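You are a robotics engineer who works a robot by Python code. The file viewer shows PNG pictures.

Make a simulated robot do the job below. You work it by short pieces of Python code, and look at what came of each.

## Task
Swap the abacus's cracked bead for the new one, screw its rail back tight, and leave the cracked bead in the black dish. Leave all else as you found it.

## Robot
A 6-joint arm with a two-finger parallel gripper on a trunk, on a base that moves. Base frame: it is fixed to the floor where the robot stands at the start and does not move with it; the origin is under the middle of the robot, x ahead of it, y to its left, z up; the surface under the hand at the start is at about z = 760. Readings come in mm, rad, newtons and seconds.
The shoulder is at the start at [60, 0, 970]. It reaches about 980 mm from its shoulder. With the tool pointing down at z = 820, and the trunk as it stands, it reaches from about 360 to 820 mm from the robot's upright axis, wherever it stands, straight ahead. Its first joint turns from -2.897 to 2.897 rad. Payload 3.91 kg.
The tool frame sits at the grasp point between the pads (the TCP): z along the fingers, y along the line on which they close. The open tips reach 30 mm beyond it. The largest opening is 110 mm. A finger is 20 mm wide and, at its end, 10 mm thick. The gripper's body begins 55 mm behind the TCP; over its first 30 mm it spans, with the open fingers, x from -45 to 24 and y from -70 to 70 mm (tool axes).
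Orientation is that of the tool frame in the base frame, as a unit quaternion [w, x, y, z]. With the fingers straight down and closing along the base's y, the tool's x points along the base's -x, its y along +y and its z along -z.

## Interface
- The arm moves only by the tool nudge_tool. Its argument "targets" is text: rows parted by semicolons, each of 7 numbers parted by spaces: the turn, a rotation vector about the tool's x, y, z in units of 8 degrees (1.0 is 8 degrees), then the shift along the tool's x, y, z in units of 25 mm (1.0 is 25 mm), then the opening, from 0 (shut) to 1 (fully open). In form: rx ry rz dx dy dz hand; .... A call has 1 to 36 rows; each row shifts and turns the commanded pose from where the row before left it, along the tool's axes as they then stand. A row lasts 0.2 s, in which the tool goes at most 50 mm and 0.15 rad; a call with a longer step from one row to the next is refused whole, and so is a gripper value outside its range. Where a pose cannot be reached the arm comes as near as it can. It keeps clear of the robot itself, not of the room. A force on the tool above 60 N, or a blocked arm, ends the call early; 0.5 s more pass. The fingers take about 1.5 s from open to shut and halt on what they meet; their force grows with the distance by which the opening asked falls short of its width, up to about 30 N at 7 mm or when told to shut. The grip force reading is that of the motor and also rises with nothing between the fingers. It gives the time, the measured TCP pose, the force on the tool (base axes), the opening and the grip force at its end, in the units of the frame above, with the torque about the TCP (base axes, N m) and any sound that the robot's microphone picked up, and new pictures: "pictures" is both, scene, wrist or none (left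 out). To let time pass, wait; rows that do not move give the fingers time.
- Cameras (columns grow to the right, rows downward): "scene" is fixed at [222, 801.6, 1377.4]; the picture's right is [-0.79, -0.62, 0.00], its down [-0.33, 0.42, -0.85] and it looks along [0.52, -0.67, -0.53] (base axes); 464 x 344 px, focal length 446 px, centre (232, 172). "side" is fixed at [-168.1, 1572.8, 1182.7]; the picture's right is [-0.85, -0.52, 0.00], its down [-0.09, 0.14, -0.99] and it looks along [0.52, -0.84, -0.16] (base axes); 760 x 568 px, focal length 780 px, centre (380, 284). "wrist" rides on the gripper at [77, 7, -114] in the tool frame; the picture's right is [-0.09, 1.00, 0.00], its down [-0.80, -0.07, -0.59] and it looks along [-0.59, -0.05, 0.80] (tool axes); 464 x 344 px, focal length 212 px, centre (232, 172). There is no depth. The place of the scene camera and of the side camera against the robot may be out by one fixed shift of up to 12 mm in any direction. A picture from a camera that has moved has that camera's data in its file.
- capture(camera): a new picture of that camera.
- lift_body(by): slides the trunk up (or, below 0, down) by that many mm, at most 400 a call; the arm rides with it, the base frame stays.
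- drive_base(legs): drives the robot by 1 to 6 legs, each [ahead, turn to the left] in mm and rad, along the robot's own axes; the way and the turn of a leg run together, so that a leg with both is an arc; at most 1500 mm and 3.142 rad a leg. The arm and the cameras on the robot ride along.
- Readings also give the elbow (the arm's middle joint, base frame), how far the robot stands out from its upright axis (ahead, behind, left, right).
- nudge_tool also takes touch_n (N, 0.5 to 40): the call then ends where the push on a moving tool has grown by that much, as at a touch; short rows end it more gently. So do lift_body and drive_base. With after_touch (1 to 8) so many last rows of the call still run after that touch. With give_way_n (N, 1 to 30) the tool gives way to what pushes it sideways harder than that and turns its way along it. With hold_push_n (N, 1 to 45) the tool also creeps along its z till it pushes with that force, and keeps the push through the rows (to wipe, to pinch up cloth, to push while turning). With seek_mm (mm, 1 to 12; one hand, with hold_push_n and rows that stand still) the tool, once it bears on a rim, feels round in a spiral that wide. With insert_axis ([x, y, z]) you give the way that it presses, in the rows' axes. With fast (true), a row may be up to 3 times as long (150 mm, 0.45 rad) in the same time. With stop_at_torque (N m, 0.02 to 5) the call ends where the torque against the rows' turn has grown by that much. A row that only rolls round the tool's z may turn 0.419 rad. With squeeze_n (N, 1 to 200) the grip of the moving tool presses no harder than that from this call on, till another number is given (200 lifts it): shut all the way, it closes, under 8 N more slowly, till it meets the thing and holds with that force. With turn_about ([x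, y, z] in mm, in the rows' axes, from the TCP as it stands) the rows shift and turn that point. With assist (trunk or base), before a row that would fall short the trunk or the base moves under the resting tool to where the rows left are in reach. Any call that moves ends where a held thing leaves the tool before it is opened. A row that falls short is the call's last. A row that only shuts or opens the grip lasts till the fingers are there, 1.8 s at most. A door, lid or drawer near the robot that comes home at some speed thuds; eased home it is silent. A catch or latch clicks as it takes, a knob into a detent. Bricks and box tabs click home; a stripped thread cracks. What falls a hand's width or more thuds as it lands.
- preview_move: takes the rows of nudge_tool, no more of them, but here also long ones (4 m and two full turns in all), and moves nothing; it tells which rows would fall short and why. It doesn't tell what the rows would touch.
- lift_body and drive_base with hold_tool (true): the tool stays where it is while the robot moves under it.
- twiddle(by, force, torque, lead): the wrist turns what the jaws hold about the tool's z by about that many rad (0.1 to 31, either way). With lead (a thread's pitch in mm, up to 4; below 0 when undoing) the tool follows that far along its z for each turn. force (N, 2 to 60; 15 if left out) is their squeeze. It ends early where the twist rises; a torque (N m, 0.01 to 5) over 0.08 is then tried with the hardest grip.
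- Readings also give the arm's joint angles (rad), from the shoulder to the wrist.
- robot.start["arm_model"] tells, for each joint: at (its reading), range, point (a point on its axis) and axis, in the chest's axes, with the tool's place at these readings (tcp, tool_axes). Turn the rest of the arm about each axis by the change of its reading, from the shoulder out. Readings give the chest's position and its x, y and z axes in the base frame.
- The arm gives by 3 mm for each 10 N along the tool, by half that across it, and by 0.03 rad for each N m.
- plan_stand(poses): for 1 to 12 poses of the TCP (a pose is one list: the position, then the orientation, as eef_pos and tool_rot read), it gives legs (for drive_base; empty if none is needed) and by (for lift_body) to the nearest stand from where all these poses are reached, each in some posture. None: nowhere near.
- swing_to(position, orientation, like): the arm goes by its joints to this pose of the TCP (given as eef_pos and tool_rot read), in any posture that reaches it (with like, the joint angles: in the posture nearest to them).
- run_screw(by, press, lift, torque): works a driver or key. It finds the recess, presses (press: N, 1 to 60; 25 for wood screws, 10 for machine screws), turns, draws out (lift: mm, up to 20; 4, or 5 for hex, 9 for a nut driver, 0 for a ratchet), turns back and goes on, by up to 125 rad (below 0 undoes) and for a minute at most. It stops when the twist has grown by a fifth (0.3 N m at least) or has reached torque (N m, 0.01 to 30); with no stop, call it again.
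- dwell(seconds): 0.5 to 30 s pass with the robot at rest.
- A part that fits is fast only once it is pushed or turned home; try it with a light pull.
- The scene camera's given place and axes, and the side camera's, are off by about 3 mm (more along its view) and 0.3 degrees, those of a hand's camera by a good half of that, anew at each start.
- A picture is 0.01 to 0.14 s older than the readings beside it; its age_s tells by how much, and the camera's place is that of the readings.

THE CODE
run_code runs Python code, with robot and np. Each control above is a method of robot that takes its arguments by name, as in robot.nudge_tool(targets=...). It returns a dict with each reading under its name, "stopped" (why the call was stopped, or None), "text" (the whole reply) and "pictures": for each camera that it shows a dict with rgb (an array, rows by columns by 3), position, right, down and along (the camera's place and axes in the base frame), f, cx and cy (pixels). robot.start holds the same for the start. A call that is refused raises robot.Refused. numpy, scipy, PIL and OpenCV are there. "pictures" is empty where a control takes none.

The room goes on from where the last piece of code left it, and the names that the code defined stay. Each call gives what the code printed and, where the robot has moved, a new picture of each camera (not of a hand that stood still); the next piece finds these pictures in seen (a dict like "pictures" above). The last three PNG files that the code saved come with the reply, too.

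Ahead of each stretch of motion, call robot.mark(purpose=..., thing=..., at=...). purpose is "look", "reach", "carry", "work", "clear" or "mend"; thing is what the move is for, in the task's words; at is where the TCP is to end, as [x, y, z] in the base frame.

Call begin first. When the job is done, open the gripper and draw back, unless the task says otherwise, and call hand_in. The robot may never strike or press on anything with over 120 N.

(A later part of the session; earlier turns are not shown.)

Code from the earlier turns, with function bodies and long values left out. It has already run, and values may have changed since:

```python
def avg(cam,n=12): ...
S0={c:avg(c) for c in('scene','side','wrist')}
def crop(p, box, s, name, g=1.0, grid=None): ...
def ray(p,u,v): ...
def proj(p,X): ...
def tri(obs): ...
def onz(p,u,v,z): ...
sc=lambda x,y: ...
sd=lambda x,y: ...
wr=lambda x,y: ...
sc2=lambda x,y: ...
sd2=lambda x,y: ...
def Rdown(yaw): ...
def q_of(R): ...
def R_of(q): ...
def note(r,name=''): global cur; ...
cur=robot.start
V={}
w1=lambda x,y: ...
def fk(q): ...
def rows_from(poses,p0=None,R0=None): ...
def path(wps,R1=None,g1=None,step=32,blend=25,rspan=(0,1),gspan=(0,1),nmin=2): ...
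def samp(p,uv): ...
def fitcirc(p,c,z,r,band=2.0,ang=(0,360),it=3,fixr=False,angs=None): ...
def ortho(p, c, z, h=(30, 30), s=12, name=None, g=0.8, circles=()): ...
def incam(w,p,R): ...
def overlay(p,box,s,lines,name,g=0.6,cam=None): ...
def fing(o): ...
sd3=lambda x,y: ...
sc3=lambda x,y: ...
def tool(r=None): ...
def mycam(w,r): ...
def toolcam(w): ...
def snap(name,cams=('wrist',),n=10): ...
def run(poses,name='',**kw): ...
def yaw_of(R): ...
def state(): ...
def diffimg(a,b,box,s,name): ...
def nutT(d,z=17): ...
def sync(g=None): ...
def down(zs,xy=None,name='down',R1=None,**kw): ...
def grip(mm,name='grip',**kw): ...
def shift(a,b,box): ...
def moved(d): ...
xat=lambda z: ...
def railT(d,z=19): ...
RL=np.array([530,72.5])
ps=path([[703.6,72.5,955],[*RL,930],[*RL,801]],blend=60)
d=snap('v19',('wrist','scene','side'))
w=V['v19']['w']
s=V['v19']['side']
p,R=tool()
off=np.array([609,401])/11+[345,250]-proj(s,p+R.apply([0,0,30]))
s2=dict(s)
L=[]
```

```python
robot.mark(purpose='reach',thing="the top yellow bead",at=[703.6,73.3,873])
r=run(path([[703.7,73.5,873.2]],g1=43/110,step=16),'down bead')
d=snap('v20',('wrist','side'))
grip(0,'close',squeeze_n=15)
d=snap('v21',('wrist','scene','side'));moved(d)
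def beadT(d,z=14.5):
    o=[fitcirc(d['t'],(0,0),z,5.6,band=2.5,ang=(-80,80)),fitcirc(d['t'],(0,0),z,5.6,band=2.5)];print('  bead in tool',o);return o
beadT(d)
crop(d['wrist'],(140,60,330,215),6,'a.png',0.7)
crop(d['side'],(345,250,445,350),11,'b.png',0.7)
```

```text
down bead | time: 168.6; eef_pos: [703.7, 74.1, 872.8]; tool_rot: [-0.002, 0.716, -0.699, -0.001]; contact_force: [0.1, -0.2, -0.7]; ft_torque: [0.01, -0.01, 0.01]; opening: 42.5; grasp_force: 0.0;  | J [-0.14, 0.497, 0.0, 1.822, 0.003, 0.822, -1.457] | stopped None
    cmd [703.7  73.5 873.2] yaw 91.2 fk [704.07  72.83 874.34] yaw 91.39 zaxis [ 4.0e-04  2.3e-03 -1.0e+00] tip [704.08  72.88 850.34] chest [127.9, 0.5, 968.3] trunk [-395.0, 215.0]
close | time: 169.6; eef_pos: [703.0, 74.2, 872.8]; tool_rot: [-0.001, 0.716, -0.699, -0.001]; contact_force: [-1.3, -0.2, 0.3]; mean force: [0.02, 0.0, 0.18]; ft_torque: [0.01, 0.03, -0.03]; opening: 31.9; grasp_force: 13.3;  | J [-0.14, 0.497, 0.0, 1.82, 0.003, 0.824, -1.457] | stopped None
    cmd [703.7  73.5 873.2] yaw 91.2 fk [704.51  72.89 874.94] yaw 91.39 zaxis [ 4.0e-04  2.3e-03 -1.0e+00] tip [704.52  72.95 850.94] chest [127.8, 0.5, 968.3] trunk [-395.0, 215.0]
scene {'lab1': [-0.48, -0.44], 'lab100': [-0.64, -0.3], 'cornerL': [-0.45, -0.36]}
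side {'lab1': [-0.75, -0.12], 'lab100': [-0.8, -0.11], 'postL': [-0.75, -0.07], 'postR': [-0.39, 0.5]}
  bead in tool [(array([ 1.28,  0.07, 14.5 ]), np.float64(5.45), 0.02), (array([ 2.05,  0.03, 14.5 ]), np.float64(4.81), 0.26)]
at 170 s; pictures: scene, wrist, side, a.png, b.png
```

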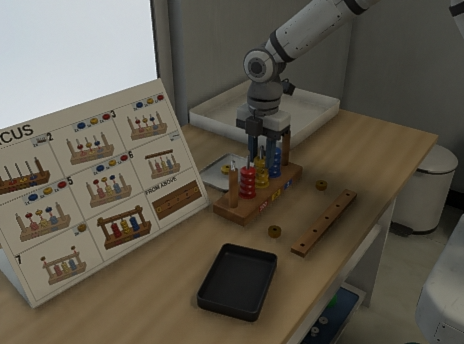

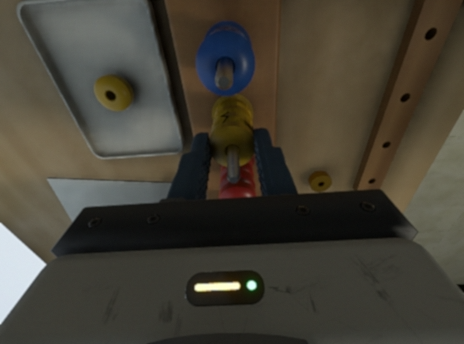

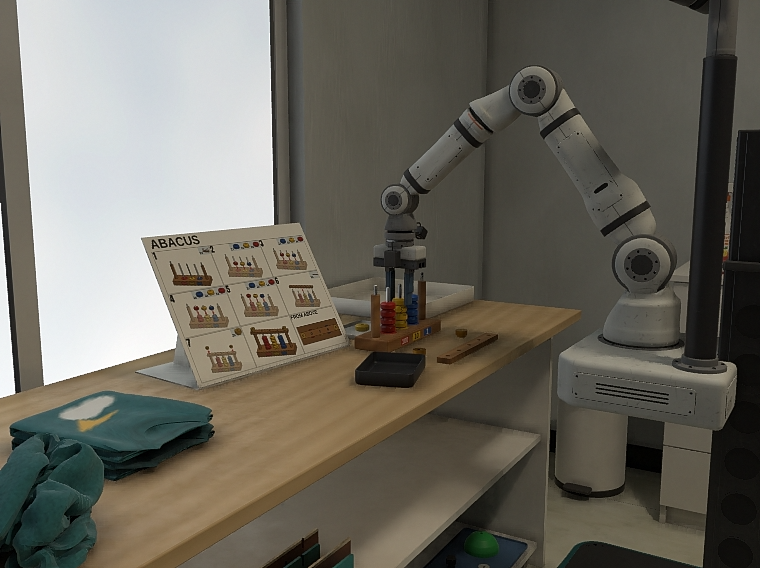

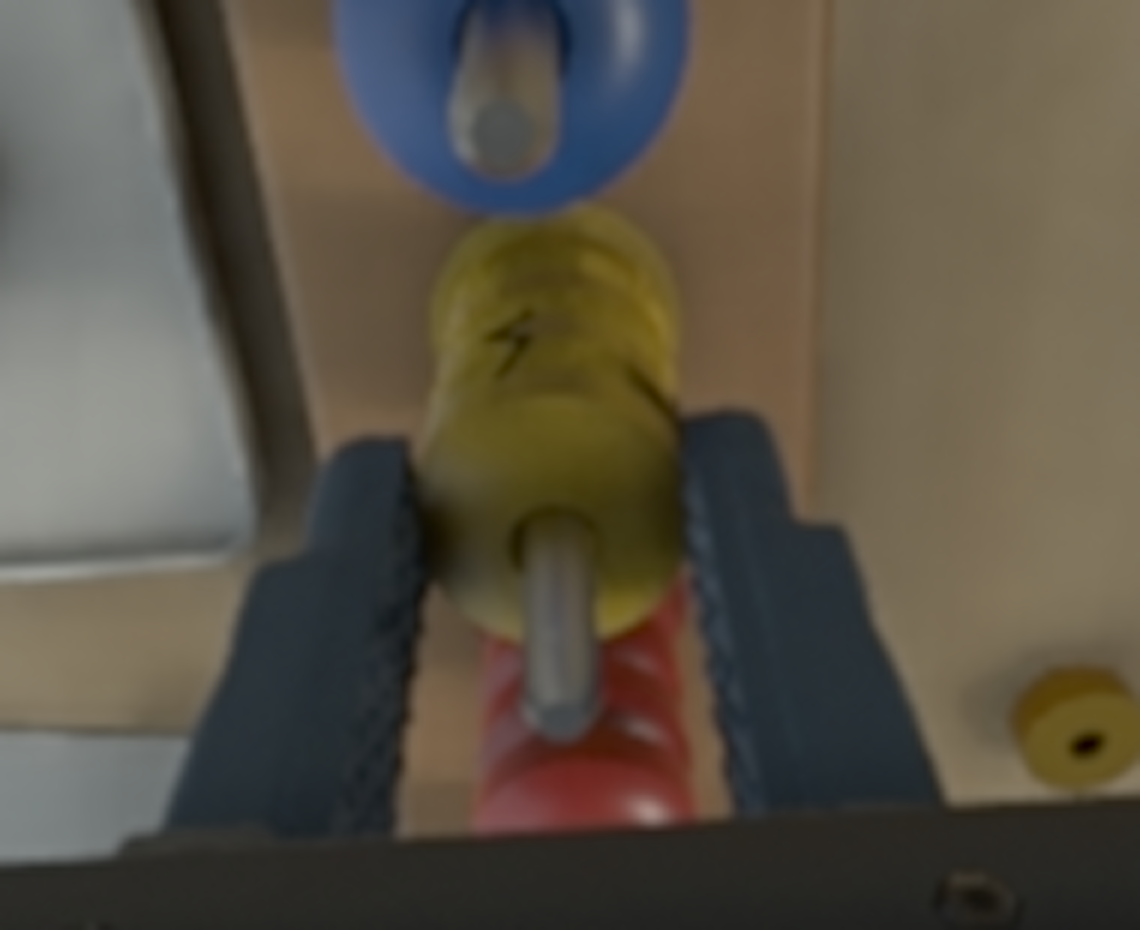

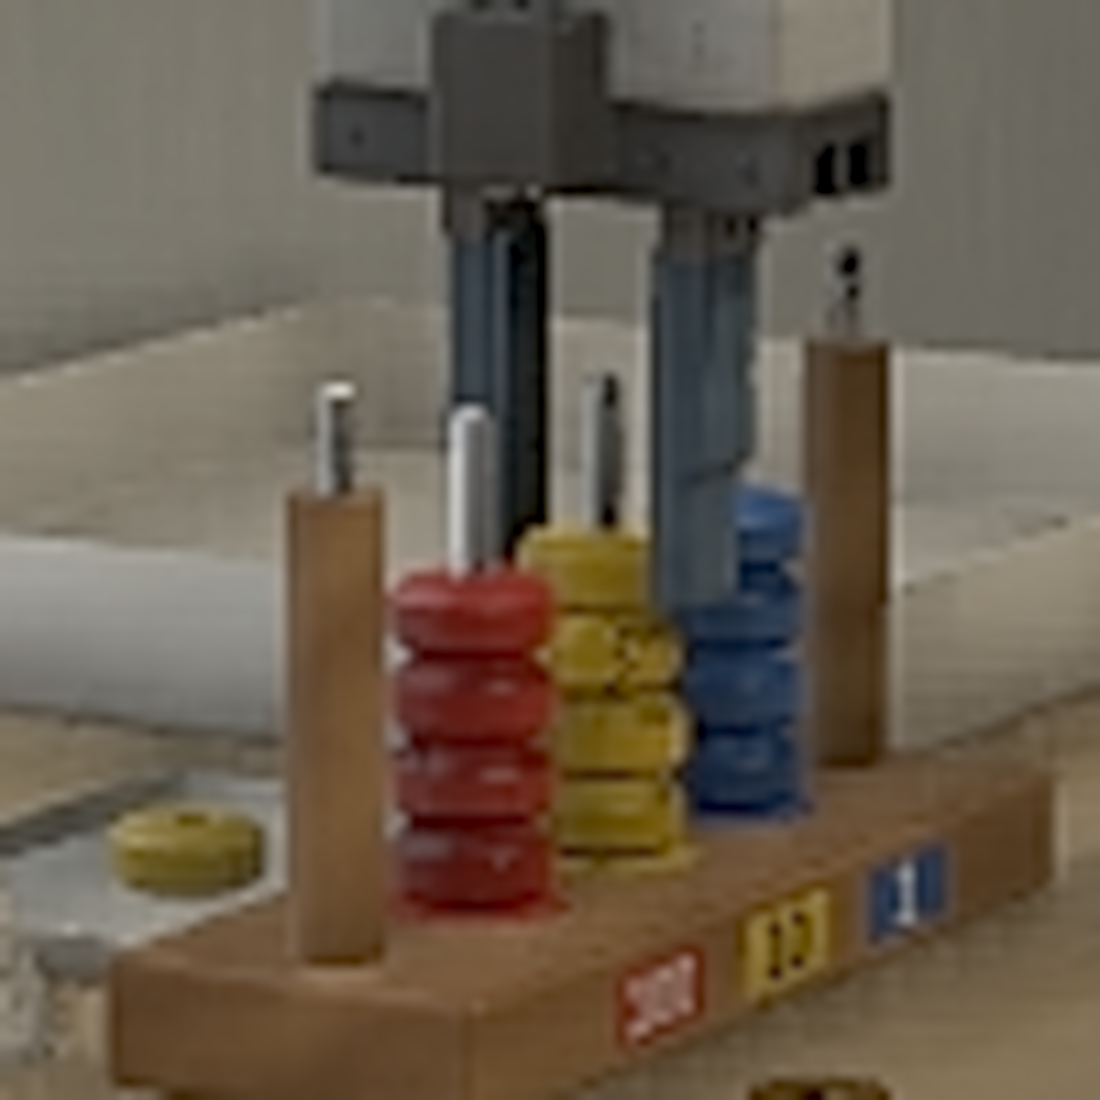

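```python
BD=np.array([598,72.5])
robot.mark(purpose='carry',thing="the top yellow bead",at=[598,72.5,794])
r=run(path([[703.5,73.5,933]],step=7),'lift bead',touch_n=4)
d=snap('v22',('wrist','scene','side'));moved(d);beadT(d,16.5)
crop(d['wrist'],(140,40,330,195),6,'a.png',0.7)
crop(d['side'],(345,250,445,350),11,'b.png',0.7)
```

```text
lift bead | time: 172.7; eef_pos: [703.0, 75.6, 934.3]; tool_rot: [-0.001, 0.716, -0.699, 0.0]; contact_force: [0.4, -0.3, 0.3]; ft_torque: [-0.02, 0.01, -0.02]; opening: 31.9; grasp_force: 13.2;  | J [-0.143, 0.415, 0.0, 1.768, 0.003, 0.96, -1.454] | stopped None
    cmd [703.5  73.5 933. ] yaw 91.2 fk [702.98  74.31 933.89] yaw 91.41 zaxis [-0.0016  0.0022 -1.    ] tip [702.94  74.36 909.89] chest [127.9, 0.5, 968.3] trunk [-395.0, 215.0]
scene {'lab1': [-0.48, -0.43], 'lab100': [-0.65, -0.3], 'cornerL': [-0.45, -0.34]}
side {'lab1': [-0.74, -0.13], 'lab100': [-0.82, -0.08], 'postL': [-0.72, 0.03], 'postR': [-0.37, 0.27]}
  bead in tool [(array([ 0.55, -0.21, 16.5 ]), np.float64(4.2), 0.08), (array([-0.4 , -0.41, 16.5 ]), np.float64(4.83), 0.18)]
at 173 s; pictures: scene, wrist, side, a.png, b.png
```

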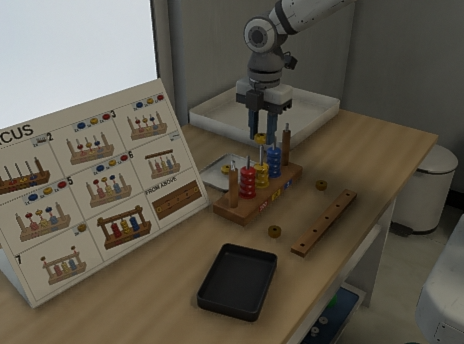

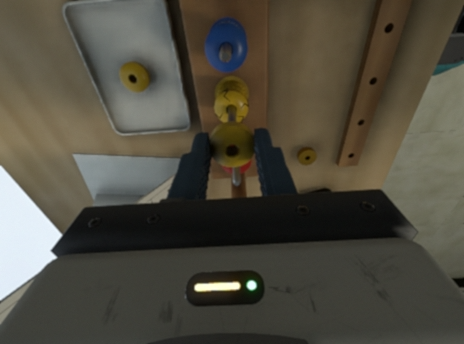

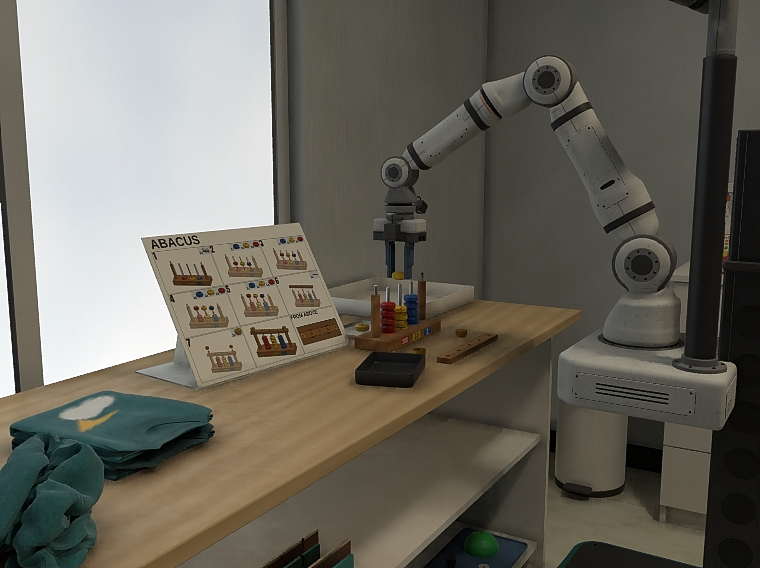

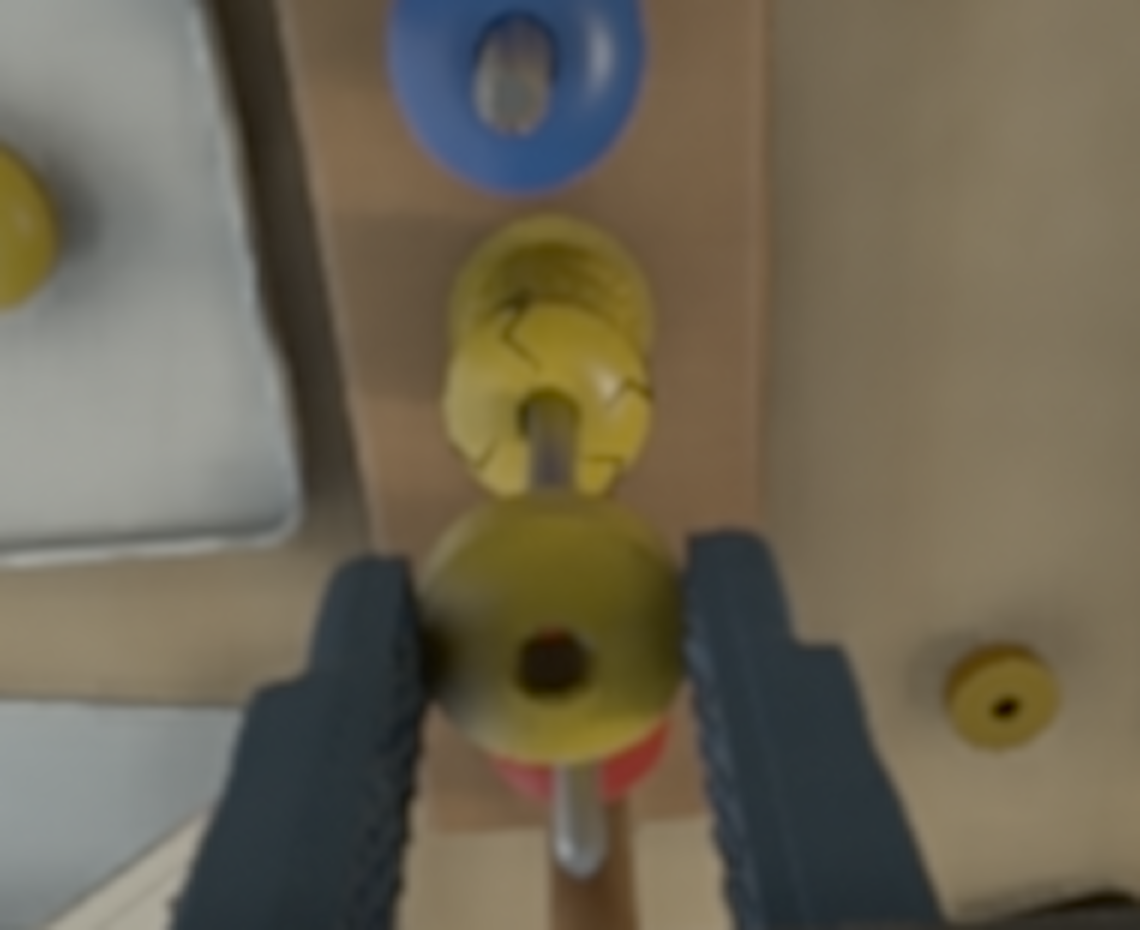

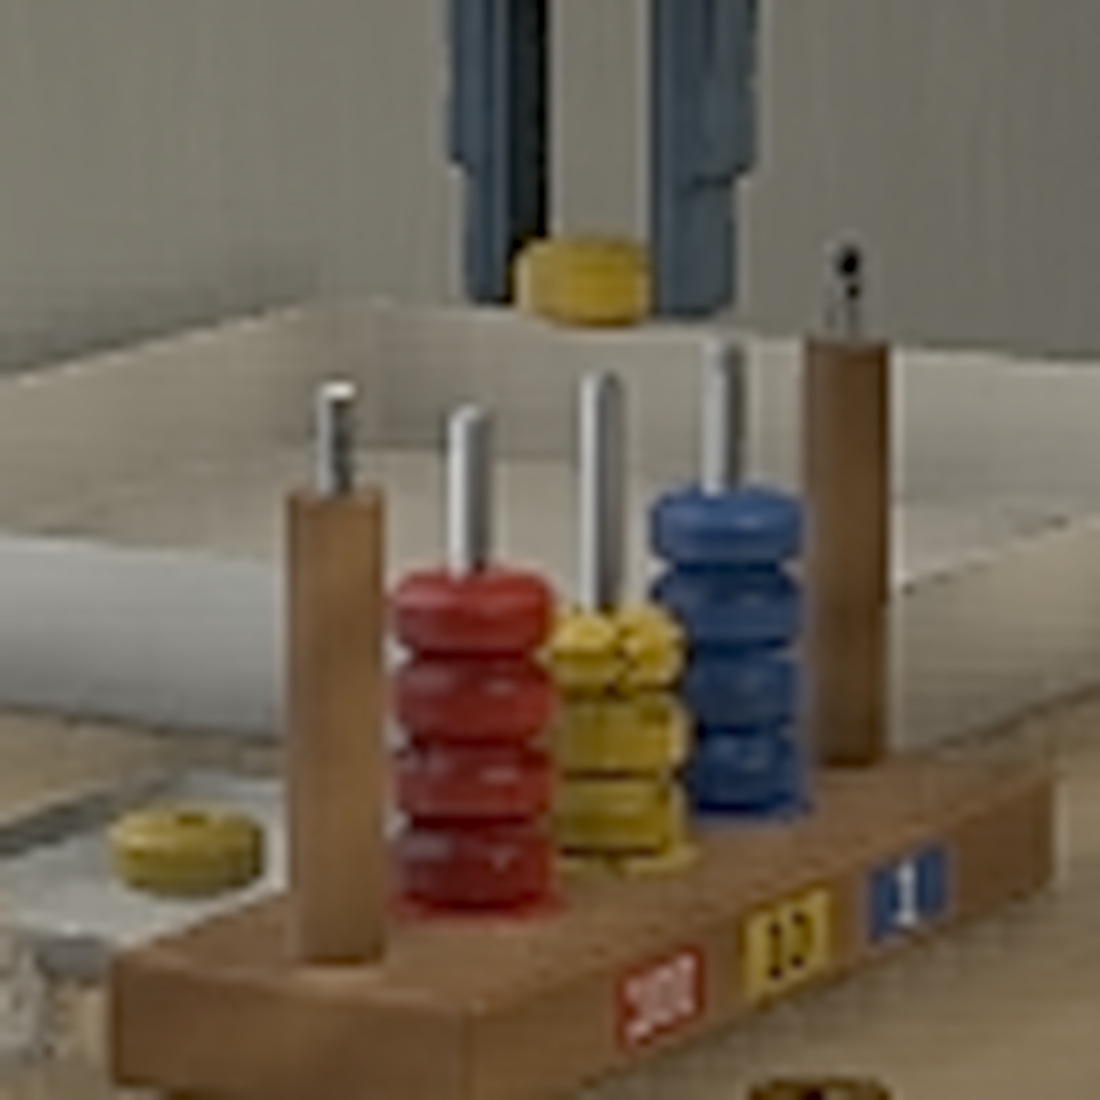

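```python
BD=np.array([596,72.5])
r=run(path([[700,73.5,945],[*BD,935],[*BD,803]],blend=50),'carry bead')
r=down([799,797]+list(np.arange(796,789,-1.)),touch_n=3)
d=snap('v23');beadT(d,16.5)
assert r['stopped'] and tool()[0][2]<798
robot.mark(purpose='clear',thing="the top yellow bead",at=[596,72.5,794])
grip(46,'open')
d=snap('v24');print(fitcirc(d['w'],BD,777.5,5,band=2.5));beadT(d,16.5)
crop(d['wrist'],(140,60,330,215),5,'c.png',0.7)
robot.mark(purpose='reach',thing="the cracked bead",at=[703.5,73.3,856])
r=run(path([[*BD,925],[703.2,73.3,960],[703.2,73.3,855.5]],blend=45,g1=44/110),'to cracked')
d=snap('v25',('wrist','scene','side'))
crop(d['wrist'],(140,60,330,215),5,'a.png',0.7)
crop(d['side'],(345,250,445,350),10,'b.png',0.7)
```

```text
carry bead | time: 174.9; eef_pos: [595.7, 71.6, 802.4]; tool_rot: [-0.002, 0.716, -0.699, -0.001]; contact_force: [-0.2, 0.2, 0.3]; ft_torque: [-0.02, 0.05, 0.0]; opening: 31.9; grasp_force: 12.9;  | J [-0.171, 0.442, 0.0, 2.208, 0.005, 0.492, -1.428] | stopped None
    cmd [596.   72.5 803. ] yaw 91.2 fk [595.35  70.47 801.78] yaw 91.37 zaxis [-7.0e-04  2.3e-03 -1.0e+00] tip [595.33  70.52 777.78] chest [127.7, 0.5, 968.3] trunk [-395.0, 215.0]
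down | time: 177.2; eef_pos: [595.8, 71.5, 794.3]; tool_rot: [-0.001, 0.716, -0.699, -0.001]; contact_force: [-0.7, -0.4, 0.7]; ft_torque: [0.0, -0.03, -0.02]; opening: 31.9; grasp_force: 12.9;  | J [-0.175, 0.464, 0.0, 2.206, 0.005, 0.473, -1.426] | stopped stopped in row 9: the force on the tool changed by as much as was asked; the commanded pose now lies on the row's line, as far along as the tool got
    stopped in row 9: the force on the tool changed by as much as was asked; the commanded pose now lies on the row's line, as far along as the tool got
    cmd [596.   72.5 790. ] yaw 91.2 fk [596.18  72.27 793.09] yaw 91.48 zaxis [-0.0017  0.002  -1.    ] tip [596.14  72.32 769.09] chest [127.8, 0.5, 968.2] trunk [-395.0, 215.0]
  bead in tool [(array([ 0.34, -0.15, 16.5 ]), np.float64(4.65), 0.07), (array([ 0.52, -0.26, 16.5 ]), np.float64(4.5), 0.08)]
open | time: 177.9; eef_pos: [595.0, 71.7, 791.5]; tool_rot: [-0.001, 0.716, -0.699, -0.001]; contact_force: [-0.2, -0.1, -0.5]; mean force: [0.02, 0.2, 0.27]; ft_torque: [0.02, 0.0, 0.02]; opening: 46.1; grasp_force: 0.0;  | J [-0.173, 0.463, 0.0, 2.21, 0.005, 0.471, -1.428] | stopped None
    cmd [596.    72.5  793.09] yaw 91.2 fk [594.87  71.2  792.69] yaw 91.48 zaxis [-0.0027  0.0018 -1.    ] tip [594.8   71.25 768.69] chest [127.9, 0.5, 968.3] trunk [-395.0, 215.0]
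(array([595.02,  70.39, 777.5 ]), np.float64(4.37), 0.11)
  bead in tool [(array([-0.19, -0.15, 16.5 ]), np.float64(4.6), 0.08), (array([ 0.06, -0.27, 16.5 ]), np.float64(4.41), 0.12)]
to cracked | time: 180.9; eef_pos: [703.8, 73.4, 855.0]; tool_rot: [-0.001, 0.716, -0.699, -0.001]; contact_force: [-0.7, -0.4, 0.1]; ft_torque: [0.0, -0.03, 0.02]; opening: 46.1; grasp_force: 0.1;  | J [-0.141, 0.525, 0.0, 1.833, 0.003, 0.784, -1.457] | stopped None
    cmd [703.2  73.3 855.5] yaw 91.2 fk [704.08  73.34 856.54] yaw 91.44 zaxis [-6.e-04  2.e-03 -1.e+00] tip [704.07  73.39 832.54] chest [127.9, 0.5, 968.3] trunk [-395.0, 215.0]
at 181 s; pictures: scene, wrist, side, c.png, a.png, b.png
```

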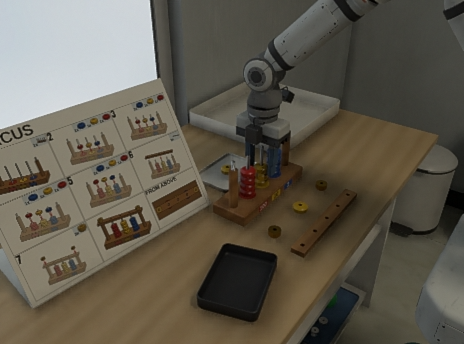

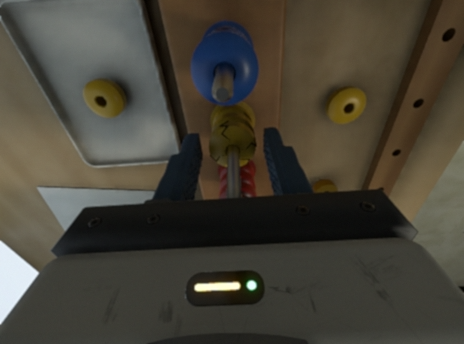

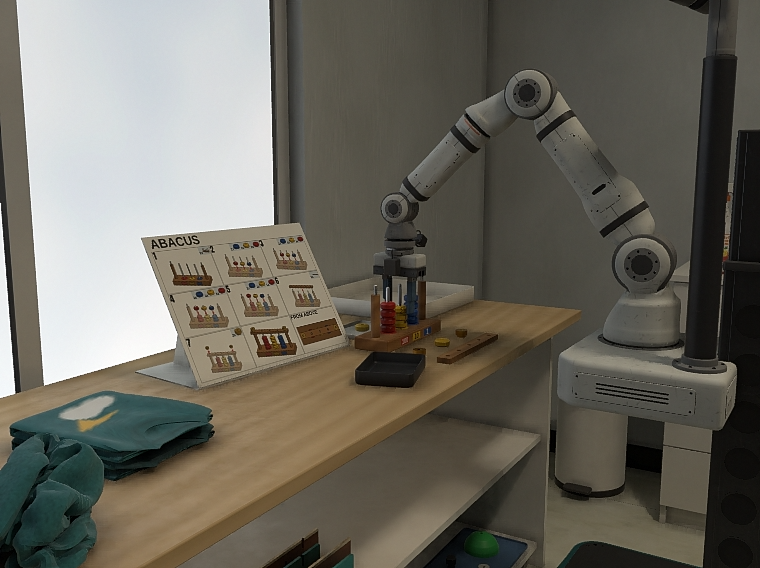

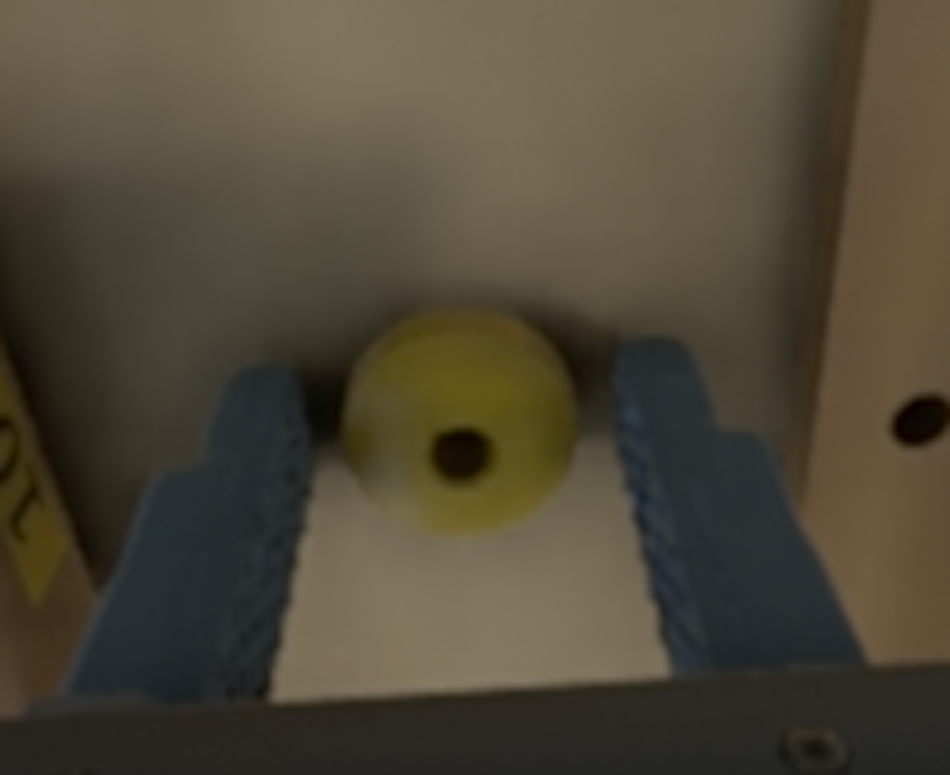

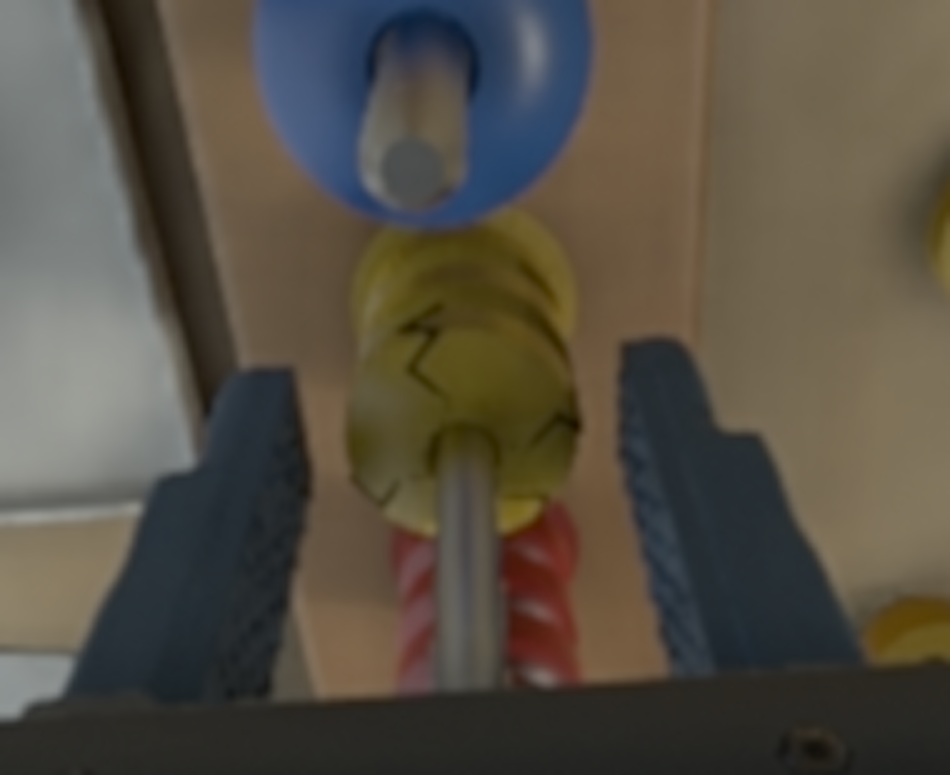

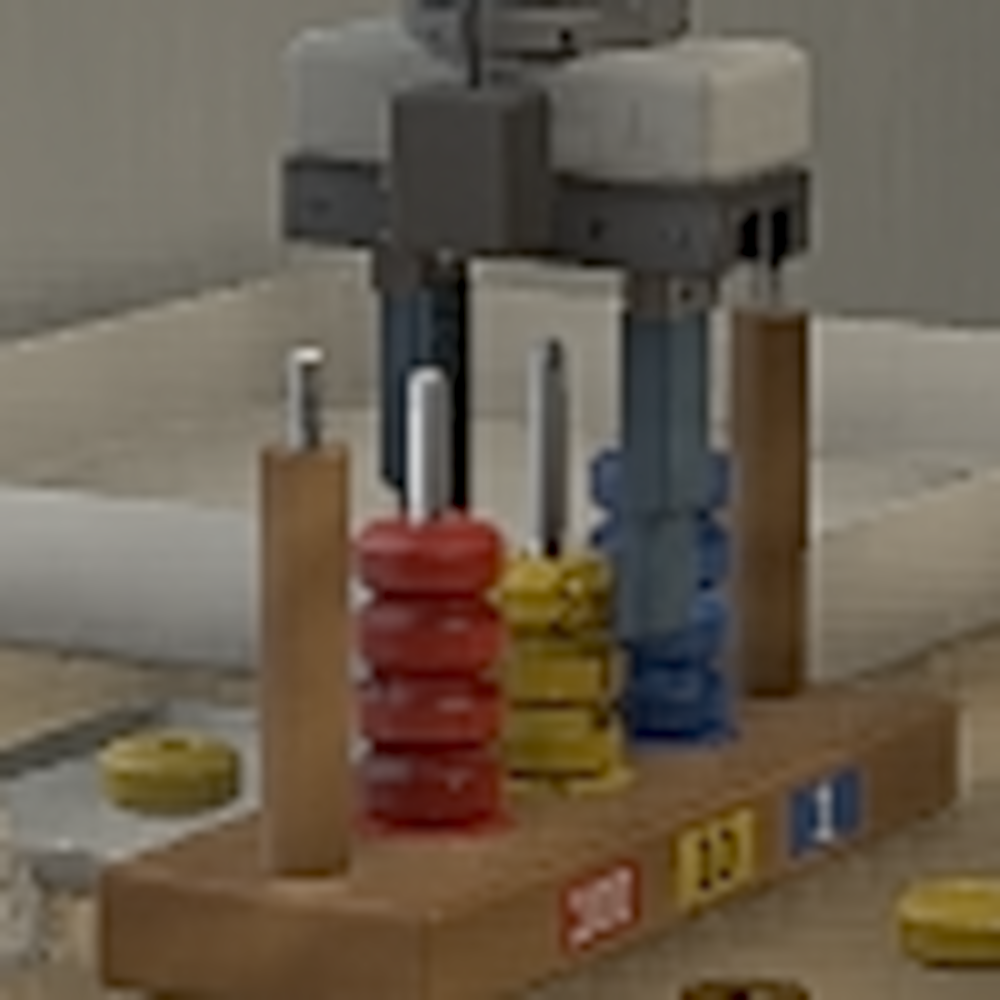

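```python
C=np.array([onz(S0['scene'],180+x/8,230+y/8,797) for x,y in[(360,100),(785,195),(620,670),(130,535)]]);print(C,C.mean(0))
grip(0,'close',squeeze_n=15)
assert 30<cur['opening']<35
DI=np.array([567,322.])
robot.mark(purpose='carry',thing="the cracked bead",at=[*DI,796])
r=run(path([[703.2,73.3,931]],step=7),'lift cracked',touch_n=4)
assert not r['stopped']
d=snap('v26',('wrist','scene','side'));moved(d);beadT(d,16)
crop(d['wrist'],(140,20,330,195),5,'a.png',0.7)
r=run(path([[695,76,950],[*DI,925],[*DI,808]],blend=60,step=38),'to dish')
d=snap('v27',('wrist','scene','side'))
crop(d['wrist'],(60,0,400,215),3,'b.png',0.6)
```

```text
[[643.2 286.3 797. ]
 [543.  250.6 797. ]
 [492.6 389.2 797. ]
 [594.8 423.9 797. ]] [568.4 337.5 797. ]
close | time: 182.2; eef_pos: [703.4, 72.9, 855.3]; tool_rot: [-0.001, 0.716, -0.699, -0.001]; contact_force: [0.6, -0.7, 1.3]; mean force: [-0.24, -0.14, 0.2]; ft_torque: [0.02, 0.01, -0.02]; opening: 31.9; grasp_force: 14.6;  | J [-0.14, 0.524, 0.0, 1.834, 0.003, 0.784, -1.457] | stopped None
    cmd [703.2  73.3 855.5] yaw 91.2 fk [703.83  72.78 856.77] yaw 91.39 zaxis [-6.e-04  2.e-03 -1.e+00] tip [703.82  72.83 832.77] chest [127.9, 0.5, 968.3] trunk [-395.0, 215.0]
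lift cracked | time: 185.8; eef_pos: [702.9, 73.5, 930.4]; tool_rot: [-0.001, 0.716, -0.699, -0.001]; contact_force: [0.0, -0.4, -0.2]; ft_torque: [-0.01, 0.0, 0.0]; opening: 31.8; grasp_force: 14.7;  | J [-0.14, 0.419, 0.0, 1.768, 0.003, 0.955, -1.457] | stopped None
    cmd [703.2  73.3 931. ] yaw 91.2 fk [704.07  72.88 931.8 ] yaw 91.41 zaxis [-6.0e-04  2.4e-03 -1.0e+00] tip [704.06  72.94 907.8 ] chest [127.9, 0.5, 968.3] trunk [-395.0, 215.0]
scene {'lab1': [-0.51, -0.32], 'lab100': [-0.62, -0.37], 'cornerL': [-0.5, -0.35]}
side {'lab1': [-0.72, -0.07], 'lab100': [-0.77, -0.12], 'postL': [-0.79, -0.02], 'postR': [-0.35, 0.29]}
  bead in tool [(array([-0.22, -0.27, 16.  ]), np.float64(4.41), 0.09), (array([-0.1 , -0.33, 16.  ]), np.float64(4.29), 0.13)]
to dish | time: 188.9; eef_pos: [566.5, 320.3, 806.8]; tool_rot: [-0.001, 0.716, -0.699, -0.001]; contact_force: [0.4, -0.5, 0.0]; ft_torque: [0.01, 0.0, 0.0]; opening: 31.8; grasp_force: 14.4;  | J [-0.702, 0.565, 0.0, 1.941, 0.005, 0.634, -0.897] | stopped None
    cmd [567. 322. 808.] yaw 91.2 fk [566.99 320.75 807.04] yaw 91.39 zaxis [-6.0e-04  3.3e-03 -1.0e+00] tip [566.98 320.83 783.04] chest [127.7, 0.4, 968.3] trunk [-395.0, 215.0]
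at 189 s; pictures: scene, wrist, side, a.png, b.png
```

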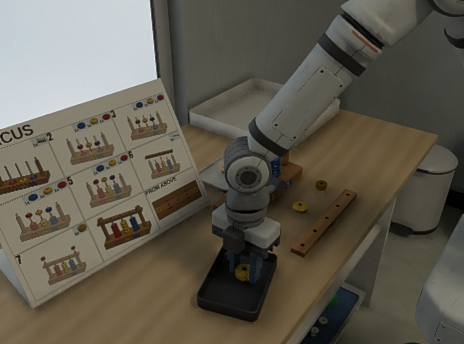

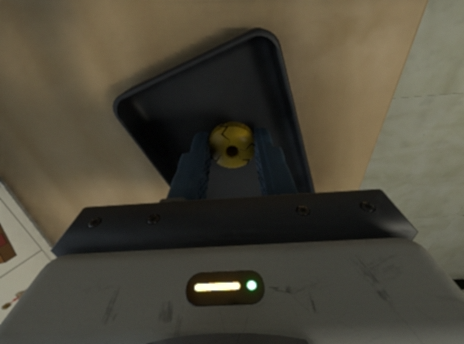

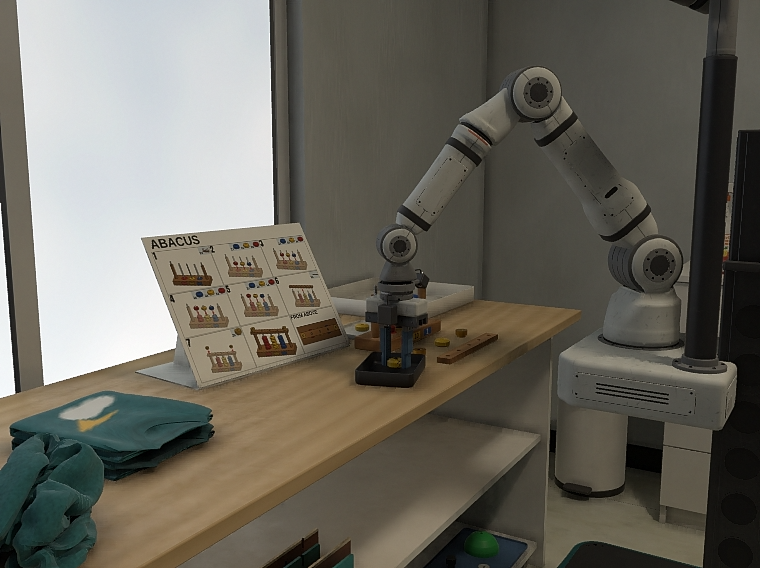

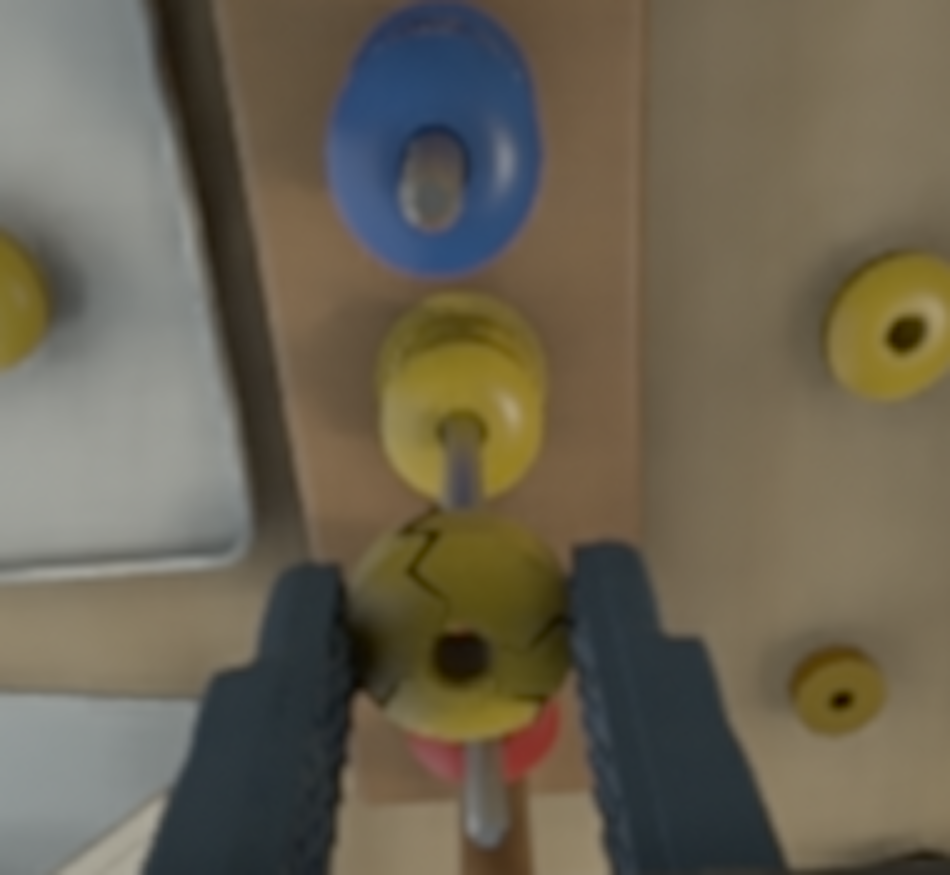

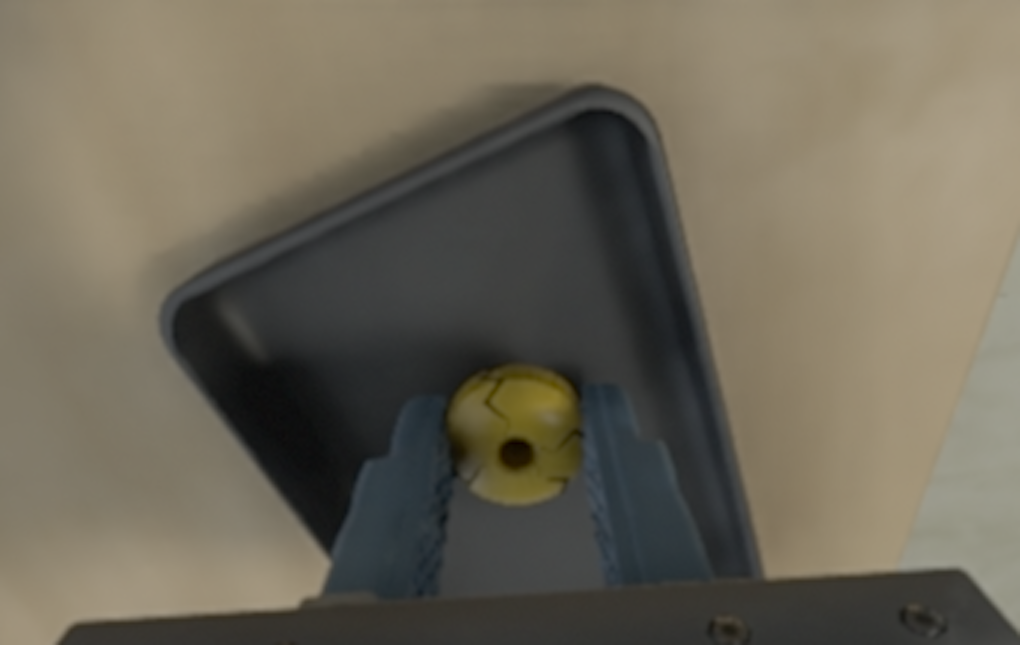

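```python
obs=[]
for k in('v5','v8','v13','v15','v16','v19','v21','v22','v25','v26'):
    w=V[k]['w'];c=fitcirc(w,(820.3,50.5),781,4.4,band=3);obs.append((w,*proj(w,c[0])));print(k,c)
NB,res=tri(obs);print(NB,res)
r=down([804,802]+list(np.arange(801,790,-1.)),touch_n=3)
assert r['stopped']
robot.mark(purpose='clear',thing="the cracked bead",at=[*DI,796])
grip(46,'open')
robot.mark(purpose='reach',thing="the new bead",at=[NB[0],NB[1],797])
r=run(path([[*DI,975],[NB[0],NB[1],990],[NB[0],NB[1],828]],blend=70,step=40),'to new')
d=snap('v28',('wrist','scene','side'));w=d['w']
for z in(779,781,783):print(fitcirc(w,NB,z,4.4,band=3))
crop(d['wrist'],(140,40,330,195),5,'a.png',0.7)
crop(d['side'],(335,270,435,390),9,'b.png',0.7)
```

```text
v5 (array([820.08,  51.02, 781.  ]), np.float64(4.4), 0.11)
v8 (array([819.87,  49.28, 781.  ]), np.float64(4.09), 0.1)
v13 (array([819.67,  50.13, 781.  ]), np.float64(4.3), 0.1)
v15 (array([820.5 ,  50.95, 781.  ]), np.float64(4.47), 0.09)
v16 (array([819.83,  50.1 , 781.  ]), np.float64(4.59), 0.1)
v19 (array([820.38,  50.42, 781.  ]), np.float64(4.49), 0.09)
v21 (array([821. ,  50.3, 781. ]), np.float64(4.64), 0.1)
v22 (array([819.38,  49.8 , 781.  ]), np.float64(4.44), 0.09)
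v25 (array([820.41,  50.31, 781.  ]), np.float64(4.69), 0.11)
v26 (array([820.51,  50.4 , 781.  ]), np.float64(4.51), 0.1)
[819.4  50.  782.6] [[0.4, 0.1], [0.1, 0.3], [-0.3, 0.1], [0.1, -0.6], [-0.2, 0.2], [0.1, -0.1], [0.7, 0.0], [-0.5, 0.5], [0.1, 0.1], [0.3, -0.1]]
down | time: 191.0; eef_pos: [566.3, 322.2, 796.4]; tool_rot: [-0.001, 0.716, -0.699, -0.001]; contact_force: [0.3, 0.2, -0.2]; ft_torque: [-0.02, 0.0, 0.02]; opening: 31.8; grasp_force: 14.2;  | J [-0.703, 0.586, 0.0, 1.939, 0.005, 0.614, -0.895] | stopped stopped in row 8: the force on the tool changed by as much as was asked; the commanded pose now lies on the row's line, as far along as the tool got
    stopped in row 8: the force on the tool changed by as much as was asked; the commanded pose now lies on the row's line, as far along as the tool got
    cmd [567. 322. 791.] yaw 91.2 fk [567.86 322.11 797.11] yaw 91.33 zaxis [ 2.0e-04  3.9e-03 -1.0e+00] tip [567.86 322.2  773.11] chest [127.8, 0.5, 968.3] trunk [-395.0, 215.0]
open | time: 191.6; eef_pos: [566.3, 322.2, 796.1]; tool_rot: [-0.001, 0.716, -0.699, -0.001]; contact_force: [-0.6, -0.6, 0.1]; mean force: [-0.17, 0.13, 0.16]; ft_torque: [-0.01, -0.05, 0.03]; opening: 45.7; grasp_force: 0.1;  | J [-0.703, 0.588, 0.0, 1.939, 0.005, 0.614, -0.895] | stopped None
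    cmd [567.   322.   797.11] yaw 91.2 fk [567.59 321.89 796.11] yaw 91.33 zaxis [-0.0013  0.0026 -1.    ] tip [567.56 321.95 772.11] chest [127.9, 0.6, 968.3] trunk [-395.0, 215.0]
to new | time: 196.3; eef_pos: [820.3, 51.8, 825.4]; tool_rot: [-0.001, 0.716, -0.699, -0.001]; contact_force: [0.3, 0.7, 0.6]; ft_torque: [-0.01, 0.0, 0.01]; opening: 45.7; grasp_force: 0.2;  | J [-0.079, 0.801, 0.0, 1.405, 0.003, 0.935, -1.518] | stopped None
    cmd [819.4  50.  828. ] yaw 91.2 fk [820.15  50.21 826.97] yaw 91.41 zaxis [ 5.0e-04  2.5e-03 -1.0e+00] tip [820.16  50.27 802.97] chest [127.8, 0.6, 968.3] trunk [-395.0, 215.0]
(array([819.91,  51.8 , 779.  ]), np.float64(4.58), 0.1)
(array([819.86,  50.81, 781.  ]), np.float64(4.53), 0.1)
(array([819.8 ,  49.83, 783.  ]), np.float64(4.46), 0.1)
at 196 s; pictures: scene, wrist, side, a.png, b.png
```

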